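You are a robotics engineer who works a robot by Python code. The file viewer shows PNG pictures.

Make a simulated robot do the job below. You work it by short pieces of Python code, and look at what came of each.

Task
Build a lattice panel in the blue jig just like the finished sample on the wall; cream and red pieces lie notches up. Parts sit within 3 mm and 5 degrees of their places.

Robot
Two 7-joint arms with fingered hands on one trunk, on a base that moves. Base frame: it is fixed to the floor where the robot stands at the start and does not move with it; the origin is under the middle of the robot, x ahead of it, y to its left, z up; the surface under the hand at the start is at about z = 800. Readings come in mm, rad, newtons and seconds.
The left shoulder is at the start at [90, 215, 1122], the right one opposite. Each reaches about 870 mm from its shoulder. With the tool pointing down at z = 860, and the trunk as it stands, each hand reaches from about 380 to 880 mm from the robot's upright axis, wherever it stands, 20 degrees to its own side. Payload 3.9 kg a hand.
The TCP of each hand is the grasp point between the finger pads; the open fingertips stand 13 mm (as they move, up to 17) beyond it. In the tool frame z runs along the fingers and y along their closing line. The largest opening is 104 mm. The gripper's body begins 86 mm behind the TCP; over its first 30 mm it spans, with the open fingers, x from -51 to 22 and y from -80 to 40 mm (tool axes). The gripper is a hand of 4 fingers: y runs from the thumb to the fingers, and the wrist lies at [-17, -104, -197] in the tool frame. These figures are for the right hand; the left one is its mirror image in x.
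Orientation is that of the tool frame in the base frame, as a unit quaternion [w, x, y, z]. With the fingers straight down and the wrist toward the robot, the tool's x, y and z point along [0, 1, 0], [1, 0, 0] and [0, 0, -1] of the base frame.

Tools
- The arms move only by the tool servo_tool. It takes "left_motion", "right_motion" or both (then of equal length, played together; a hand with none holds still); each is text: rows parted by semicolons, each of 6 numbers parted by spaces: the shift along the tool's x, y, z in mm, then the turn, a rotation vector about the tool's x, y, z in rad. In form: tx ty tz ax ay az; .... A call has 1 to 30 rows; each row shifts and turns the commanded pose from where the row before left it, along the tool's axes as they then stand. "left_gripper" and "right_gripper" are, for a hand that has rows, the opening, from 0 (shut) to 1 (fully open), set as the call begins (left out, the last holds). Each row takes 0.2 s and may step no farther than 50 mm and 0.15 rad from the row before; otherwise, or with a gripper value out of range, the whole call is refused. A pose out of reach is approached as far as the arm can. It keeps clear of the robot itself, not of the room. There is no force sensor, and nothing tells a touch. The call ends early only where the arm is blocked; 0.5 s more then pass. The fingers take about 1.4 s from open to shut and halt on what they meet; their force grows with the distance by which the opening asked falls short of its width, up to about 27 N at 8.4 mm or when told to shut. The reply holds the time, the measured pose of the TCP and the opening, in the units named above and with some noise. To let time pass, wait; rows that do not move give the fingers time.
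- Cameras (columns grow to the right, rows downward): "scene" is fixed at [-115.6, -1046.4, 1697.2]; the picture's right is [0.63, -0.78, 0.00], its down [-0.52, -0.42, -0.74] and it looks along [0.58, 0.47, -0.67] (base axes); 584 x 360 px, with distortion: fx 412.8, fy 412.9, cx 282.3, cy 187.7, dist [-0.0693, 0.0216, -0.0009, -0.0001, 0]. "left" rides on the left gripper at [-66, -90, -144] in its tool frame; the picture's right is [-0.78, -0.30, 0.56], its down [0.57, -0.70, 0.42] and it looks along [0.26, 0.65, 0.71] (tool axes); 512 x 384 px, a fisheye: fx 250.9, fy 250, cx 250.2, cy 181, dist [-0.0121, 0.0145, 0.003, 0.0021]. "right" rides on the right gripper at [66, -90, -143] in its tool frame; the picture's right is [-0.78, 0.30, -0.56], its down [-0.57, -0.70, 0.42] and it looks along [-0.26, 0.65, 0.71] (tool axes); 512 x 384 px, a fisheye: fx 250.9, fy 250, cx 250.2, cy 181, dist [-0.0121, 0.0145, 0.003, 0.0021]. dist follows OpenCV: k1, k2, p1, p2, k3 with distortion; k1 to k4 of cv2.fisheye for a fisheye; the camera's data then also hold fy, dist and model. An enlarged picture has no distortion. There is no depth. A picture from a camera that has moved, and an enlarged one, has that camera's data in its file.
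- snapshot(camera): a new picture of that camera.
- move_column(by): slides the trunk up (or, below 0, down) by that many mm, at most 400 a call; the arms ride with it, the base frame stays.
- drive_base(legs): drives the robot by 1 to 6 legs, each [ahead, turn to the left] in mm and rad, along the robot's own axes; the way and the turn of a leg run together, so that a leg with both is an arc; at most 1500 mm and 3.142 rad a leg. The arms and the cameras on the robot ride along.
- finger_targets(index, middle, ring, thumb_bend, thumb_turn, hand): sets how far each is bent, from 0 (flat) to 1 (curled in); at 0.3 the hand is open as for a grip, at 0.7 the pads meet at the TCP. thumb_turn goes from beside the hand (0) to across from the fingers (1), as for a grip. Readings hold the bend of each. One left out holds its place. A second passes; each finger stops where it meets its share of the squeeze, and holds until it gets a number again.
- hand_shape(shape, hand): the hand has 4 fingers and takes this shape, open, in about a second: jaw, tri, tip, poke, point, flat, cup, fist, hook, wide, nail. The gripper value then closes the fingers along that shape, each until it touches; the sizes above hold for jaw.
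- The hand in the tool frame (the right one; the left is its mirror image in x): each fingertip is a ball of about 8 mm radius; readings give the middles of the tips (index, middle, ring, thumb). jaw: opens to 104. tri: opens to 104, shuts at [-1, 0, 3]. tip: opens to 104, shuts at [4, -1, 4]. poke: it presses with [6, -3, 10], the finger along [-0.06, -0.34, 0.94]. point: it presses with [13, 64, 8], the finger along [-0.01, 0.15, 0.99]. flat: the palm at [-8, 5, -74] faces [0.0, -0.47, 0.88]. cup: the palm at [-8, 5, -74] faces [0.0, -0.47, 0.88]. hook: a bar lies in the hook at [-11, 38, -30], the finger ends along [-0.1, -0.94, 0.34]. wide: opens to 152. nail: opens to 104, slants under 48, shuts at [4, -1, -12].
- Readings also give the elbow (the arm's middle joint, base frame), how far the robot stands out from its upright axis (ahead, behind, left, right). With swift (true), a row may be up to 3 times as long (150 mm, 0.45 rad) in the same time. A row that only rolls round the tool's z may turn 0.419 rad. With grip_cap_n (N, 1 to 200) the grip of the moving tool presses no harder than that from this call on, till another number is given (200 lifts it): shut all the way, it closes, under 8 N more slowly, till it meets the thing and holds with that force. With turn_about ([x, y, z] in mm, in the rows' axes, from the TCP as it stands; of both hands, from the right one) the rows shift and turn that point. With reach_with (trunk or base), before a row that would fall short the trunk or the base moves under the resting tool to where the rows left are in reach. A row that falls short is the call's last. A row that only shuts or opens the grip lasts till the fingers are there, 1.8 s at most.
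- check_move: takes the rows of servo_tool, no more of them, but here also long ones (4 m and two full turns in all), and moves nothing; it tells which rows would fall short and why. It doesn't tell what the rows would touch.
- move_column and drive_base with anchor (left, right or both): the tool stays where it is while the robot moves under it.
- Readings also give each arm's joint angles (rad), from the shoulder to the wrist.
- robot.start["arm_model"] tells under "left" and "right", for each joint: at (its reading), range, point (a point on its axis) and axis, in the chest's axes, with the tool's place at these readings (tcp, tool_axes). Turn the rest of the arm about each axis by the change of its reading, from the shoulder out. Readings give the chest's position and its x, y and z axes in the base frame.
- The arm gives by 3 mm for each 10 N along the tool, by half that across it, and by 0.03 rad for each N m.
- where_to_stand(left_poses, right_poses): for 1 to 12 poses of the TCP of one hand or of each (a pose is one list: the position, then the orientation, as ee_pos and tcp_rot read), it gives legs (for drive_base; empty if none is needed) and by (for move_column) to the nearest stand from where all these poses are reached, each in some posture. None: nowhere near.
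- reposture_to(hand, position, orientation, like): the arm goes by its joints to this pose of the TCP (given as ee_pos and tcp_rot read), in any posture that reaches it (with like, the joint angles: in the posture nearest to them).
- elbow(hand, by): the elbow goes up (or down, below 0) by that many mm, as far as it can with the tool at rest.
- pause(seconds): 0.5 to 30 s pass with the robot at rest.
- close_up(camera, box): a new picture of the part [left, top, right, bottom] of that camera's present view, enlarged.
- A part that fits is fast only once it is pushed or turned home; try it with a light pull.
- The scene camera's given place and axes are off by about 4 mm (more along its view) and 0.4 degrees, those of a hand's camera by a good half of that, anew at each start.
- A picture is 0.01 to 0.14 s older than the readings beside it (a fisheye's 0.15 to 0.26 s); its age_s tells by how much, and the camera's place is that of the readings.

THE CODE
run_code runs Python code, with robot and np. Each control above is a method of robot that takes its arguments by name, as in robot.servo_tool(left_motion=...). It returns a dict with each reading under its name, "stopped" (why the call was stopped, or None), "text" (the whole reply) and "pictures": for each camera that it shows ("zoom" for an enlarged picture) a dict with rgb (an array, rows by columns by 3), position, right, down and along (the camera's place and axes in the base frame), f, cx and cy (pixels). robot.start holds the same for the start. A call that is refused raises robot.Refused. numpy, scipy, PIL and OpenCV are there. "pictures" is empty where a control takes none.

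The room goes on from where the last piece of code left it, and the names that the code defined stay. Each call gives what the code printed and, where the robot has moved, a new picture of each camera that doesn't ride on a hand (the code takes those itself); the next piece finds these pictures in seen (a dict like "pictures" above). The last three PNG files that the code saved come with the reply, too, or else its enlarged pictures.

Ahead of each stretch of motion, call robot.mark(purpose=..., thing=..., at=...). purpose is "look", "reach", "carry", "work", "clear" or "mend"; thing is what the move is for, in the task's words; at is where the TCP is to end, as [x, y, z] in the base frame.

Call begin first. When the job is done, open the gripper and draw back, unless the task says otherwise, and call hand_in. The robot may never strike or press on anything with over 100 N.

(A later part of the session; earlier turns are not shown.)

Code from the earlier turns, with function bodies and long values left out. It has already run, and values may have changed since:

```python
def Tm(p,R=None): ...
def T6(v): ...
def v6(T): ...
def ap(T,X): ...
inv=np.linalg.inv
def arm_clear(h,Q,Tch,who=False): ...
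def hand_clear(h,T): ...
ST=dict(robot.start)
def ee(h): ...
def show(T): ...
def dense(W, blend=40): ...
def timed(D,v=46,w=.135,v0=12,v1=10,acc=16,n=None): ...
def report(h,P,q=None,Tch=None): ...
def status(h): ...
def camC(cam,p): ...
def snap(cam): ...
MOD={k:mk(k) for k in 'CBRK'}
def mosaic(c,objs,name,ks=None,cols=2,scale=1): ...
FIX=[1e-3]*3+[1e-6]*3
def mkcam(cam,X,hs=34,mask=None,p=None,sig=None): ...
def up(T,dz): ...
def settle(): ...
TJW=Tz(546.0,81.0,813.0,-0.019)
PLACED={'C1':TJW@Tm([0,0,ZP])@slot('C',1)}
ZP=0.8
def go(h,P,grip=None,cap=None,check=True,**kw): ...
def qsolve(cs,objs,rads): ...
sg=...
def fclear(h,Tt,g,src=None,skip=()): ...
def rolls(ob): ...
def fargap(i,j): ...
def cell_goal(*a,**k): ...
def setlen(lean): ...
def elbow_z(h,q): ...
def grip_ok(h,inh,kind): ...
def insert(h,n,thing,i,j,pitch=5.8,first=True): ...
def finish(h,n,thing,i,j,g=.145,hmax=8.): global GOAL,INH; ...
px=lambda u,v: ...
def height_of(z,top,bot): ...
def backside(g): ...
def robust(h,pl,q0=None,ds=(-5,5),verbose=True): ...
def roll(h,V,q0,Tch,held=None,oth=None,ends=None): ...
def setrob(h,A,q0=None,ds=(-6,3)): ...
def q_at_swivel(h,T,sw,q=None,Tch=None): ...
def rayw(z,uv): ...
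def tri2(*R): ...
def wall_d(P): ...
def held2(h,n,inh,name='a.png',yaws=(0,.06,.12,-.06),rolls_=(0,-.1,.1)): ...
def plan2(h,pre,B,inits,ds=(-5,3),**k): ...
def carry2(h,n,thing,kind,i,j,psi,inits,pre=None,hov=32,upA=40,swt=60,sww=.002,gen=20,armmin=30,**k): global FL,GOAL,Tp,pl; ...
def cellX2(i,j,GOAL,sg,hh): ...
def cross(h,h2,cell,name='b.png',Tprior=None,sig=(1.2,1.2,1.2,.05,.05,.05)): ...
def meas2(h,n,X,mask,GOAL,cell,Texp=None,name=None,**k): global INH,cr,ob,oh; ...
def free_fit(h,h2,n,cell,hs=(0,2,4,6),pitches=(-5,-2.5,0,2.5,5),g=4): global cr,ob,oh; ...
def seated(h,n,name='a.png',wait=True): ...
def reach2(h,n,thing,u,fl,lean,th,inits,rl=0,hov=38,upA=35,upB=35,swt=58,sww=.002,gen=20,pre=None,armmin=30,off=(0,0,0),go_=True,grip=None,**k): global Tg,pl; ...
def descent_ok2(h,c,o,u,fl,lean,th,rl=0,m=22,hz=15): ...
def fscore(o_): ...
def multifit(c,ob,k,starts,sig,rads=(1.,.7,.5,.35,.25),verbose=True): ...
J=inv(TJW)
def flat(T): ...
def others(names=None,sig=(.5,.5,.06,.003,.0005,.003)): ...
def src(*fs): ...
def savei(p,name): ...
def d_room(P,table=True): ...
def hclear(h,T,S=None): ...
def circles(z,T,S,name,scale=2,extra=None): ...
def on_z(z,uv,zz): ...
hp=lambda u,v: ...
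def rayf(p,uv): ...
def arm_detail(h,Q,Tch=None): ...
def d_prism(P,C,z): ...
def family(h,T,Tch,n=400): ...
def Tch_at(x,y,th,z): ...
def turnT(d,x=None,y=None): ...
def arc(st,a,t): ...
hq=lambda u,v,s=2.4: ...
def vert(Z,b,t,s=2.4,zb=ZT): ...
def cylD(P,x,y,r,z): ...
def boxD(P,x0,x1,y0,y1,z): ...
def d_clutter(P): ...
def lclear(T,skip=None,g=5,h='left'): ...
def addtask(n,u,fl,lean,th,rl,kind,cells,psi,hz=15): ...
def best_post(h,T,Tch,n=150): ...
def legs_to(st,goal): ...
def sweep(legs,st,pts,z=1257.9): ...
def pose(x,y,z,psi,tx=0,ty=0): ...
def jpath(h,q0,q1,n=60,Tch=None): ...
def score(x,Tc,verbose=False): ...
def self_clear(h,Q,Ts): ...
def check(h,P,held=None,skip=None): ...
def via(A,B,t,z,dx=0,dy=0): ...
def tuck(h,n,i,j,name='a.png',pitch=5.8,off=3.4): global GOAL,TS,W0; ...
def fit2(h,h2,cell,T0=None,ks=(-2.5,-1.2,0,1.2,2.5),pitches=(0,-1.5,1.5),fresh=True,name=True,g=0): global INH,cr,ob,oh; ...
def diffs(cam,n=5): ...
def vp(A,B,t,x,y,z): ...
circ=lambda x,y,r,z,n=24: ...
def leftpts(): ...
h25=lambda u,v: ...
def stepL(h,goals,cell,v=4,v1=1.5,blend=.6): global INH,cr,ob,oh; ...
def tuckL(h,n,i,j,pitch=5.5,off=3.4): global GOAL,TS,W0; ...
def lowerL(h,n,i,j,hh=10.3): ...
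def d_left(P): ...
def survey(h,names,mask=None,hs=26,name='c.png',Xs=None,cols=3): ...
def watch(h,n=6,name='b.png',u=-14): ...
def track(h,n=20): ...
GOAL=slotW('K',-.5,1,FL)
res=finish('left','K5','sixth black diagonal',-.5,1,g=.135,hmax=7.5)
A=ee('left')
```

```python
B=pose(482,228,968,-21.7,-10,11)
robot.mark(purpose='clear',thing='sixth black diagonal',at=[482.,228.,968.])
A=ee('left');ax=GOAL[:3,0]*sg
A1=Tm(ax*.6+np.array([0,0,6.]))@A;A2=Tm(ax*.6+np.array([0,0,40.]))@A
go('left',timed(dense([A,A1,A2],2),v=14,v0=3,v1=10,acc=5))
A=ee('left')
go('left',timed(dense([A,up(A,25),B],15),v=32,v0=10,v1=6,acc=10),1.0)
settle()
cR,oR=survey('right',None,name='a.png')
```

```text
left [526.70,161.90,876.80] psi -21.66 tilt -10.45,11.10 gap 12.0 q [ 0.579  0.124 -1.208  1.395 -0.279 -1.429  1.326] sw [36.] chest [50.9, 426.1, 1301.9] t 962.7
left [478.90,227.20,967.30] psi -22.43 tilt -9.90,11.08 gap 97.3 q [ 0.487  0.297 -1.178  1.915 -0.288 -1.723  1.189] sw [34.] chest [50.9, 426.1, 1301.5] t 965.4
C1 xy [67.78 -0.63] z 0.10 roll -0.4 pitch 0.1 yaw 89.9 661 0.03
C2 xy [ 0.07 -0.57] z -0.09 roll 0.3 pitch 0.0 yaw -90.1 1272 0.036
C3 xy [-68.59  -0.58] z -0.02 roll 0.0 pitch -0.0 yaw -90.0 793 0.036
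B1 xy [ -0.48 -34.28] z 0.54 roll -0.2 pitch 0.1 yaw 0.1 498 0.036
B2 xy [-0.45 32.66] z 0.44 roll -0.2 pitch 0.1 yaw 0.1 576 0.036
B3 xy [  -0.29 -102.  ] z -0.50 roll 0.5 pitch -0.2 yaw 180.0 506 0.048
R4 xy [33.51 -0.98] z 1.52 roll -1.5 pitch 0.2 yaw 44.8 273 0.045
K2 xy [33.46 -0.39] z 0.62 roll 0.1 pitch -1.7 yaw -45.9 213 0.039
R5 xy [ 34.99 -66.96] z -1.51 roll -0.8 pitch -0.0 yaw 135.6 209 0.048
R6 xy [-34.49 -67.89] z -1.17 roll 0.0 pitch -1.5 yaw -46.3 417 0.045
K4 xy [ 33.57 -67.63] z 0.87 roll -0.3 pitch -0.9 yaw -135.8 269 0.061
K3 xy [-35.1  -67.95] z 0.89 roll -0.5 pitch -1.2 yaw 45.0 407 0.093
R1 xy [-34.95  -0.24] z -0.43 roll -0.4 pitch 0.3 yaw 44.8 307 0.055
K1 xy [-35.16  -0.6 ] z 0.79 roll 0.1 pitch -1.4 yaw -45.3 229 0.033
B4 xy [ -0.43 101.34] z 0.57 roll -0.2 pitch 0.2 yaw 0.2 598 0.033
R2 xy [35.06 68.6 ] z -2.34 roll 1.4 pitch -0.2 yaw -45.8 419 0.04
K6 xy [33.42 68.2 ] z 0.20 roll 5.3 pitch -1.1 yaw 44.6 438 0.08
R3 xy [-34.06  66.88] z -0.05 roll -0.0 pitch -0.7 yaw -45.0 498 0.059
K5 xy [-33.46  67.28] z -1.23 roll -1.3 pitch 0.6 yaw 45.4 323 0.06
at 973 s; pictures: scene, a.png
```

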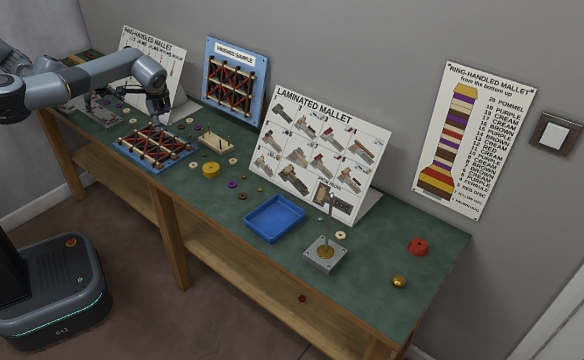

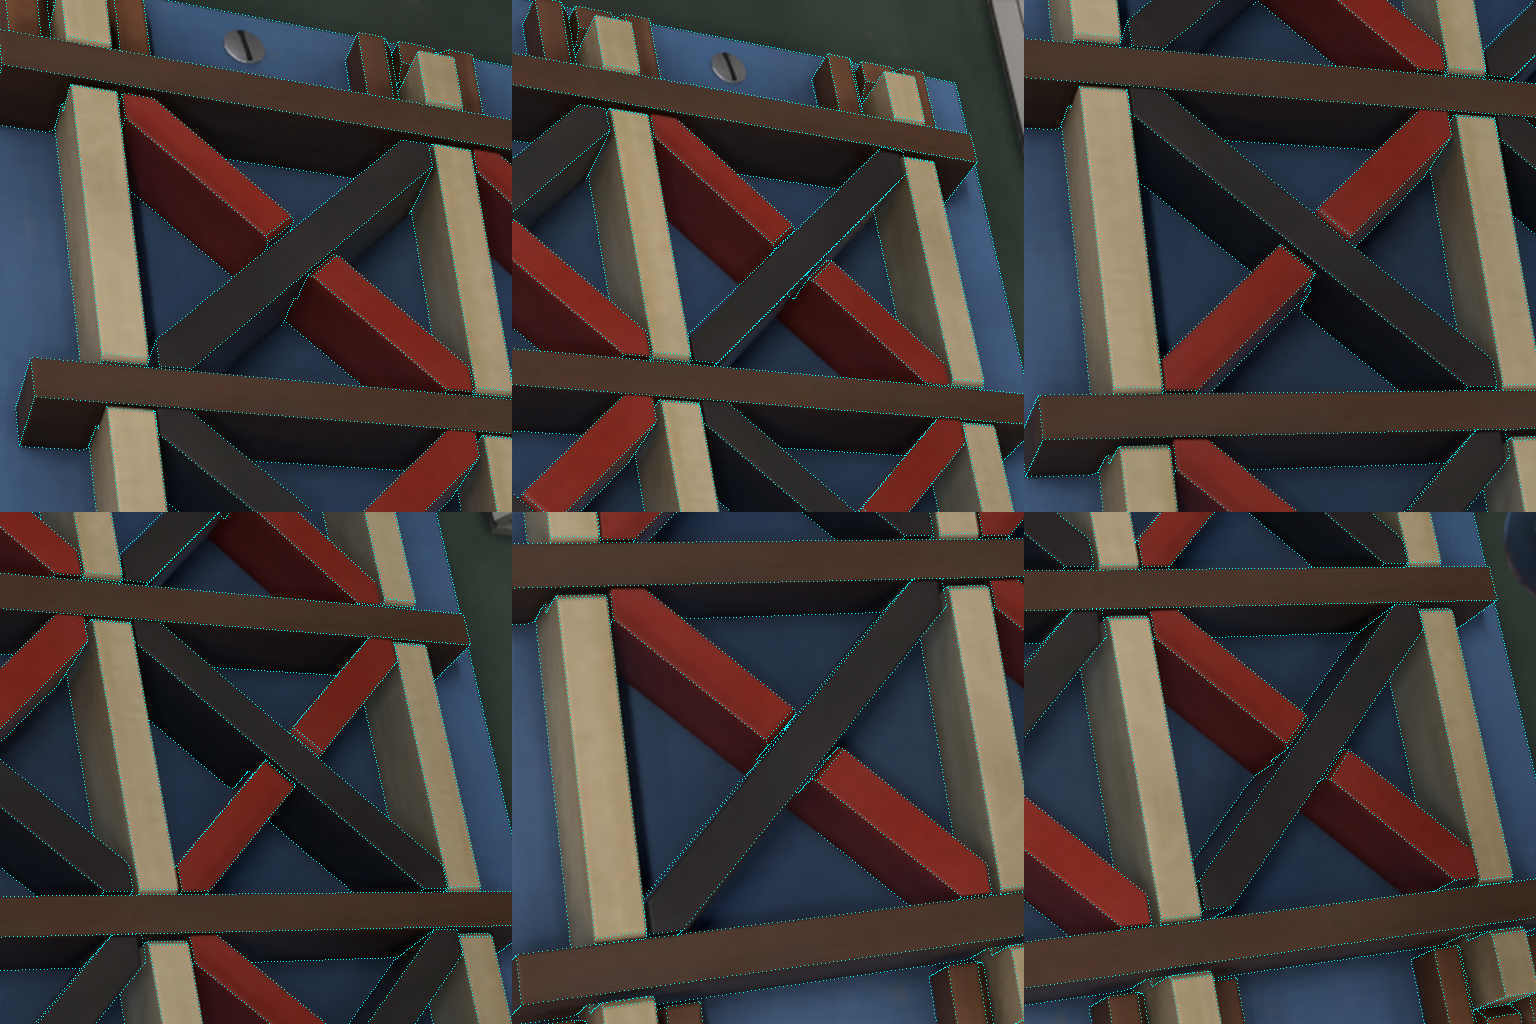

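```python
cL,oL=survey('left',[],name='b.png')
cR2,oR2=survey('right',[],name=None)
oo=[dict(name='J',m=MOD['J'],T=TJW.copy(),sig=FIX)]+[dict(k,sig=[1.5,1.5,1.5,.06,.04,.04]) for k in others()]
cs=[dict(cL,sig=[1,1,1,.001,.001,.001],T0=cL['T']),dict(cR2,sig=[1,1,1,.001,.001,.001],T0=cR2['T'])]
t=qsolve(cs,oo,(1.2,.9,.7,.55,.45,.35,.3,.3))
def nominal(n,xy):
    if n[0]=='C':return np.array([round(xy[0]/68)*68,0])
    if n[0]=='B':return np.array([0,(np.floor(xy[1]/68)+.5)*68])
    return np.array([np.sign(xy[0])*34,round(xy[1]/68)*68])
for k in oo[1:]:
    d=v6(inv(flat(k['T']))@k['T']);L_=J@k['T'];xy=ap(L_,[0,0,8.7])[:2];e=xy-nominal(k['name'],xy)
    print(k['name'],'xy',xy.round(1),'off %.1f'%np.linalg.norm(e),'z %.2f'%(L_[2,3]-ZP),'roll %.1f pitch %.1f yaw %.1f'%(np.degrees(d[3]),np.degrees(d[4]),np.degrees(np.arctan2(L_[1,0],L_[0,0]))))
mosaic(cs[0],oo,'b.png',cols=3,ks=range(6))
```

```text
C1 xy [67.8 -0.6] off 0.6 z 0.03 roll -0.6 pitch 0.0 yaw 90.0
C2 xy [ 0.  -0.6] off 0.6 z 0.01 roll 0.4 pitch 0.0 yaw -90.0
C3 xy [-68.6  -0.6] off 0.8 z -0.04 roll 0.2 pitch -0.0 yaw -90.0
B1 xy [ -0.3 -34.1] off 0.4 z 0.06 roll 0.0 pitch -0.1 yaw 0.0
B2 xy [-0.3 32.9] off 1.2 z 0.08 roll 0.2 pitch -0.1 yaw 0.0
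B3 xy [  -0.3 -102.1] off 0.3 z 0.01 roll 0.1 pitch 0.1 yaw 180.0
R4 xy [33.8 -0.5] off 0.6 z 0.03 roll -0.4 pitch 0.3 yaw 44.6
K2 xy [33.8 -0.2] off 0.3 z 0.01 roll -0.1 pitch -0.1 yaw -44.7
R5 xy [ 34.  -67.5] off 0.5 z 0.15 roll 0.1 pitch -0.3 yaw 135.7
R6 xy [-35.2 -68.1] off 1.2 z 0.17 roll -0.1 pitch 0.4 yaw -45.6
K4 xy [ 34.1 -67.4] off 0.6 z -0.01 roll -0.3 pitch -0.4 yaw -135.7
K3 xy [-34.9 -67.8] off 1.0 z 0.09 roll 0.1 pitch 0.1 yaw 45.7
R1 xy [-35.1  -0.5] off 1.2 z 0.12 roll -0.2 pitch 0.4 yaw 44.7
K1 xy [-35.   -0.2] off 1.0 z 0.07 roll -0.2 pitch -0.0 yaw -44.5
B4 xy [ -0.3 101.7] off 0.4 z 0.07 roll -0.3 pitch -0.1 yaw -0.0
R2 xy [33.5 66.8] off 1.3 z 0.02 roll 0.1 pitch 0.6 yaw -45.2
K6 xy [33.1 67.7] off 1.0 z 0.57 roll 3.0 pitch -0.8 yaw 45.2
R3 xy [-34.2  66.9] off 1.1 z -0.02 roll -0.1 pitch 0.4 yaw -44.3
K5 xy [-34.   66.4] off 1.6 z -0.02 roll 0.4 pitch 0.1 yaw 45.2
at 990 s; pictures: b.png
```

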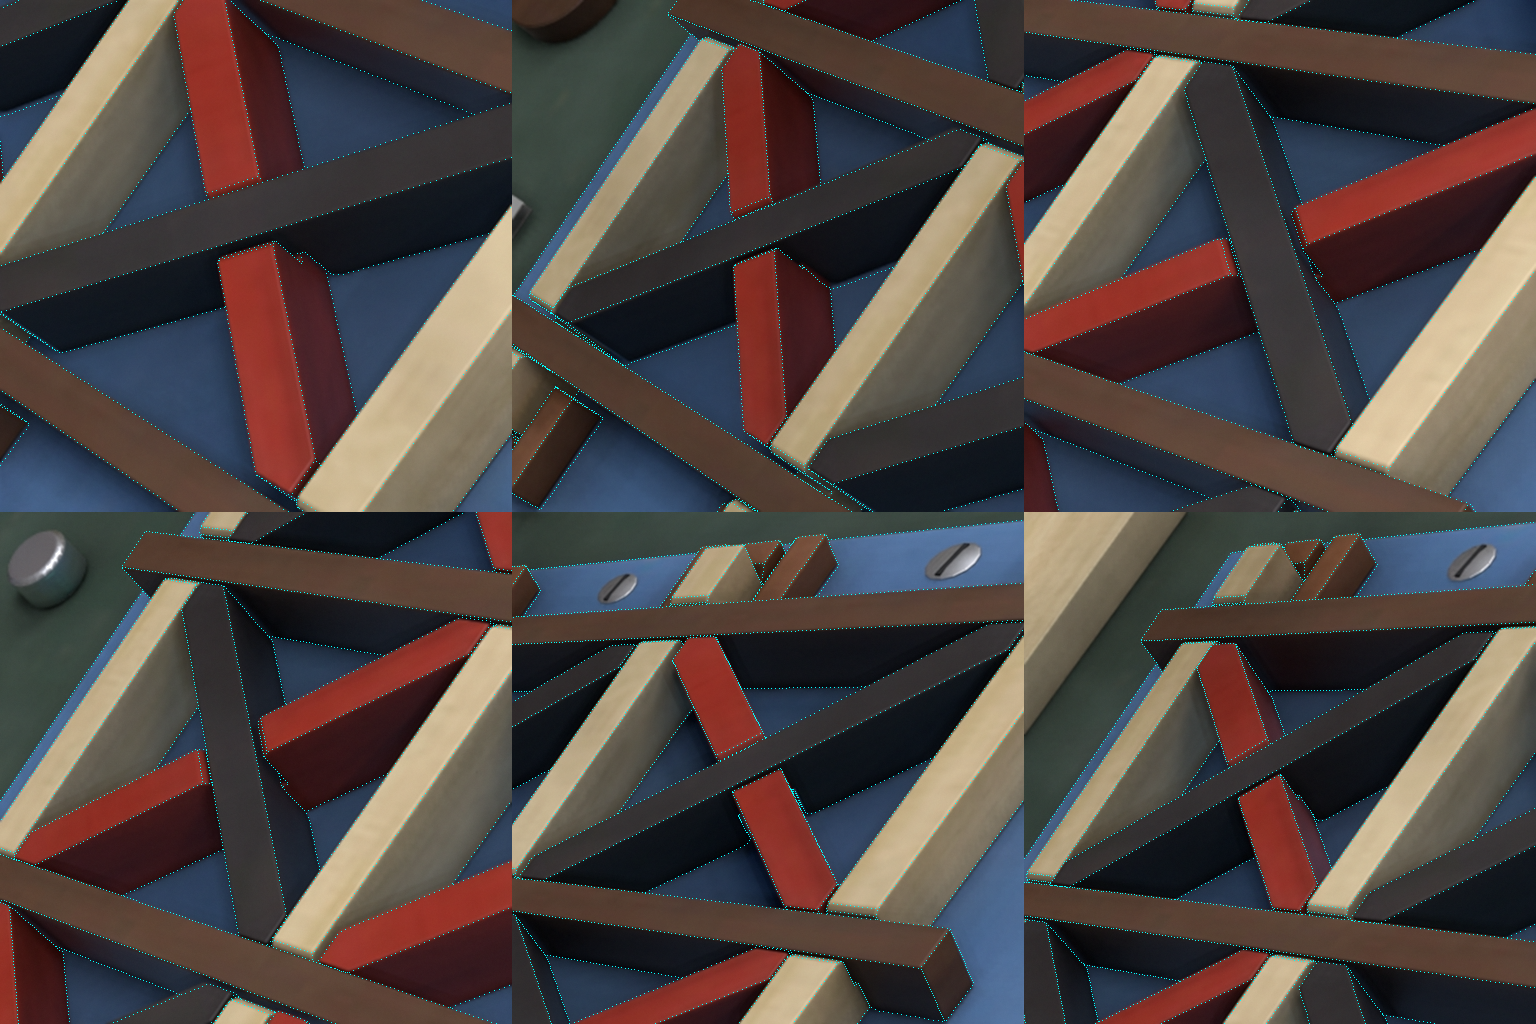

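```python
T6_=PLACED['K6']
Xs=[ap(T6_,[u,0,10]) for u in(-27,0,27)]
cL2=mkcam('left',Xs,hs=16);cL2['T']=cL2['T']@inv(camC('left',snap('left')))@cs[0]['T'] if False else cs[0]['T'].copy()
o2=[dict(k,sig=FIX,T0=k['T']) for k in oo if k['name']!='K6']
for rl in(0,.05,-.05):
    ok_=dict(name='K6',m=MOD['K'],T=T6_@T6([0,0,0,rl,0,0]),sig=[1.5,1.5,1.5,.08,.04,.04])
    t=qsolve([dict(cL2,sig=[.3,.3,.3,.001,.001,.001],T0=cL2['T'])],o2+[ok_],(.8,.55,.45,.35,.3,.25))
    d=v6(inv(flat(ok_['T']))@ok_['T']);L_=J@ok_['T'];print(rl,ap(L_,[0,0,8.7])[:2].round(2),round(L_[2,3]-ZP,2),np.degrees(d[3:5]).round(1),ok_['n'],ok_['med'])
mosaic(cL2,o2+[dict(name='K6',m=MOD['K'],T=T6_)],'a.png',cols=3,ks=range(3))
from PIL import Image
z1=robot.close_up(camera='scene',box=[192,30,282,128])['pictures']['zoom']['rgb']
z2=robot.close_up(camera='scene',box=[108,112,208,180])['pictures']['zoom']['rgb']
H_=640
ims=[Image.fromarray(np.uint8(z)) for z in(z1,z2)];ims=[im.resize((int(im.width*H_/im.height),H_),Image.LANCZOS) for im in ims]
W_=Image.new('RGB',(sum(im.width for im in ims),H_));x_=0
for im in ims:W_.paste(im,(x_,0));x_+=im.width
W_.save('b.png')
p=robot.snapshot(camera='right')['pictures']['right']['rgb'];Image.fromarray(np.uint8(p)).resize((1024,768),Image.LANCZOS).save('c.png')
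```

```text
0 [34.22 67.58] -0.03 [ 0.3 -0.9] 331 0.026
0.05 [33.38 67.31] 0.52 [0.2 0.3] 358 0.027
-0.05 [33.54 68.33] -0.44 [-2.  -0.8] 138 0.05
at 997 s; pictures: a.png, c.png
```

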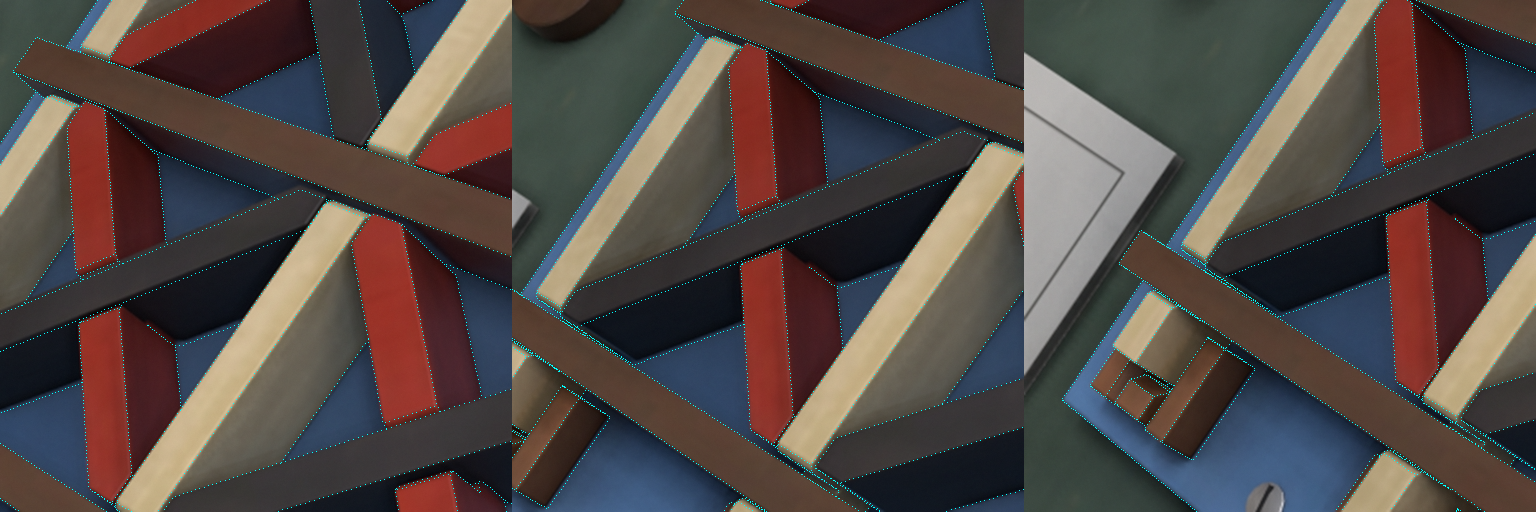

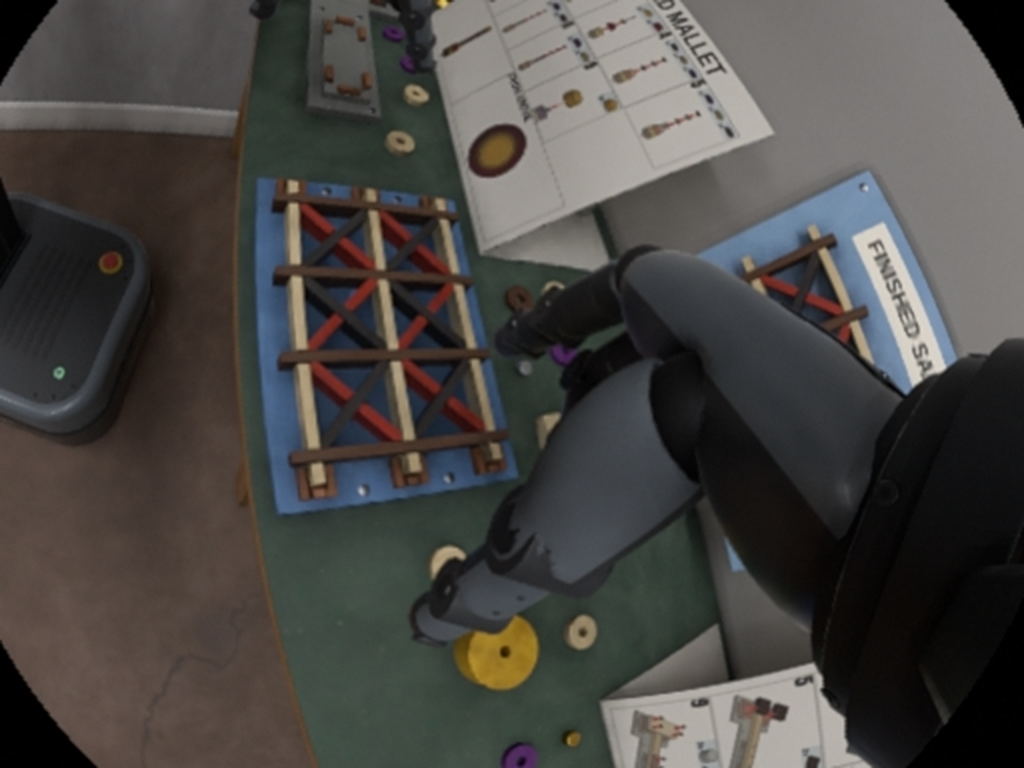

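```python
W_.save('compare.png');print(W_.size)
s=robot.snapshot(camera='scene')['pictures']['scene']['rgb'];s0=robot.start['pictures']['scene']['rgb']
Image.fromarray(np.uint8(np.r_[s0,s])).resize((1168,1440),Image.LANCZOS).save('before_after.png')
```

```text
(2082, 640)
at 999 s; pictures: before_after.png
```

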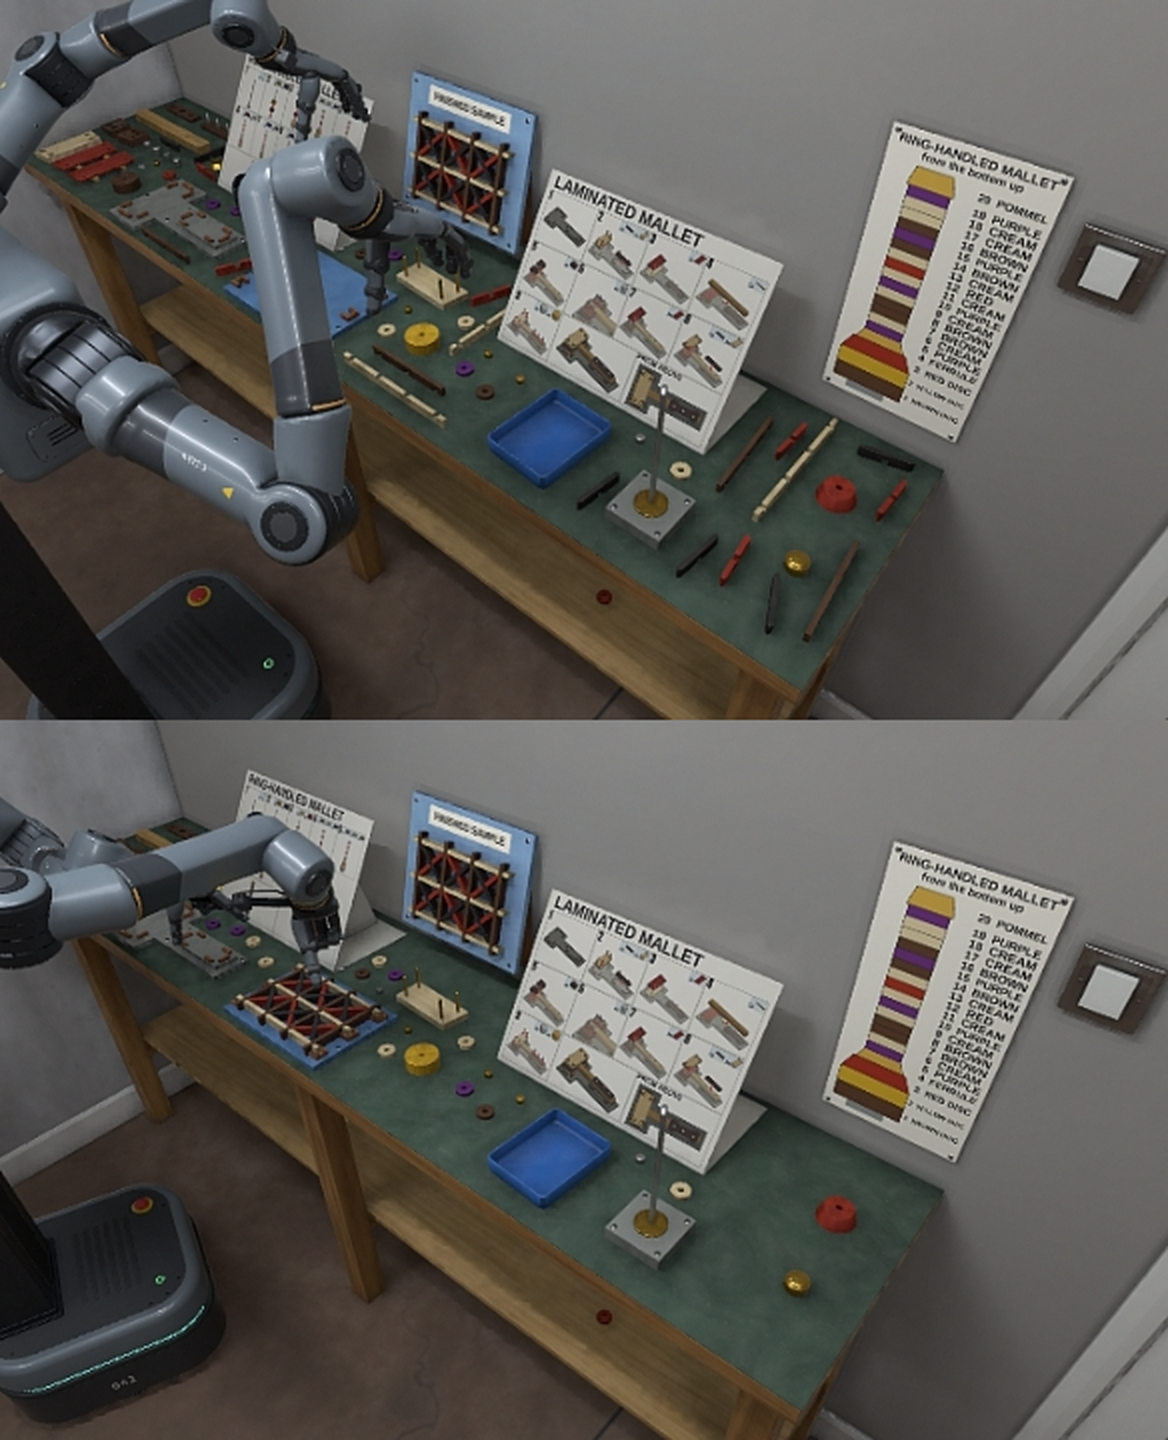

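```python
W_.resize((1500,461),Image.LANCZOS).save('compare.png')
p=robot.snapshot(camera='left')['pictures']['left']['rgb'];Image.fromarray(np.uint8(p)).resize((1024,768),Image.LANCZOS).save('c.png')
```

```text
at 1001 s; pictures: compare.png, c.png
```

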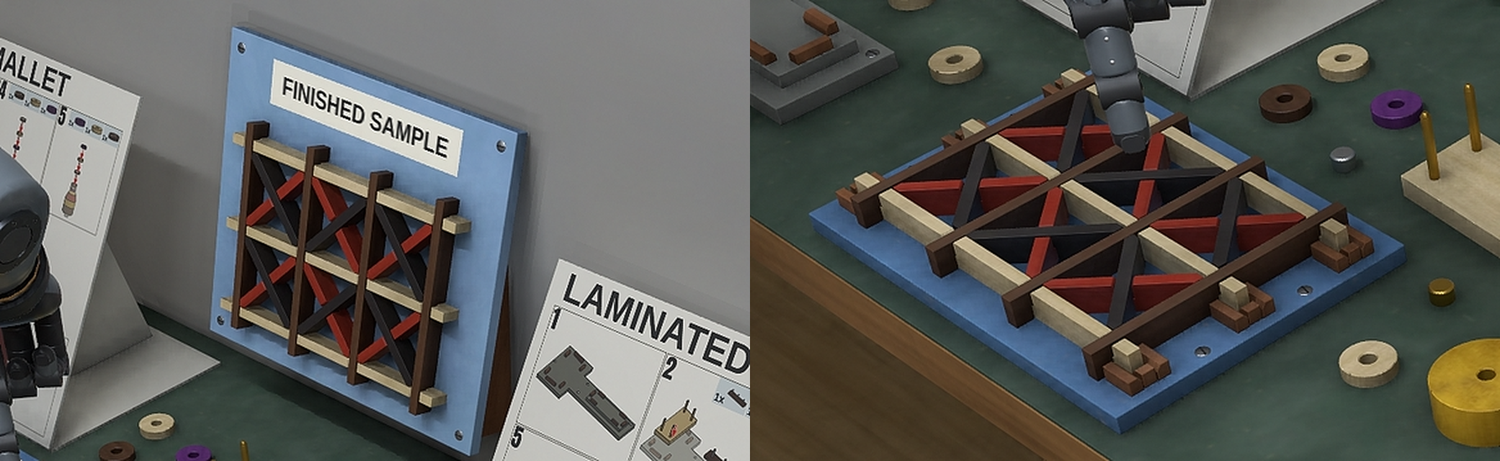

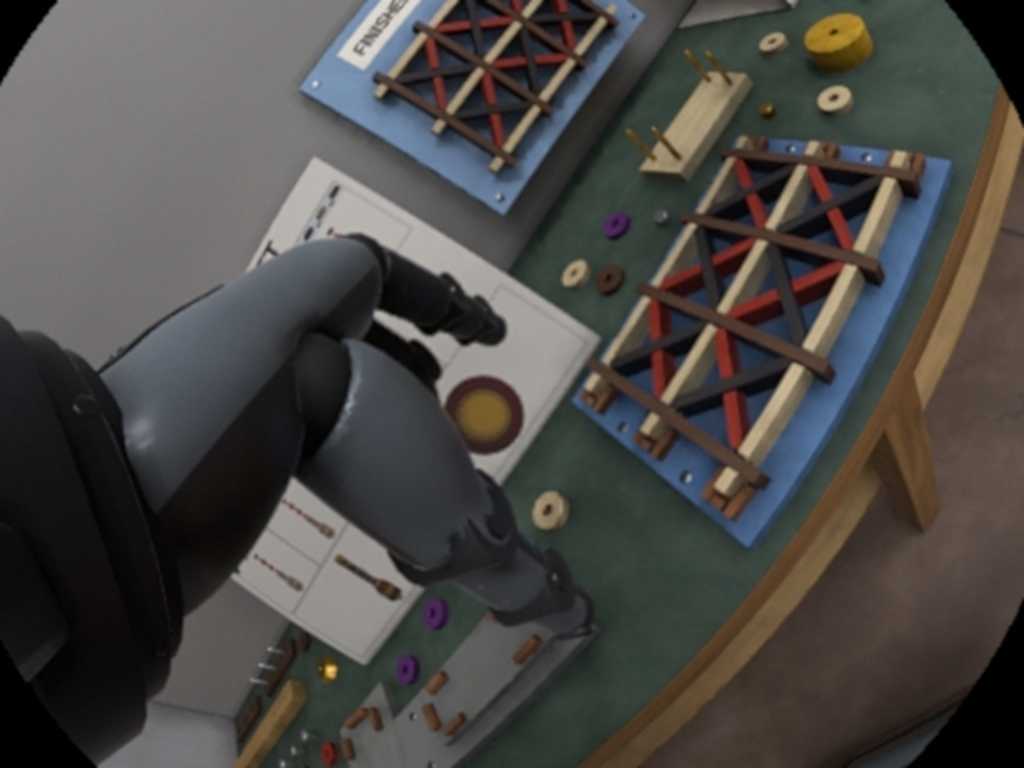

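Request:
hand_in()

```text
Handed in.
```

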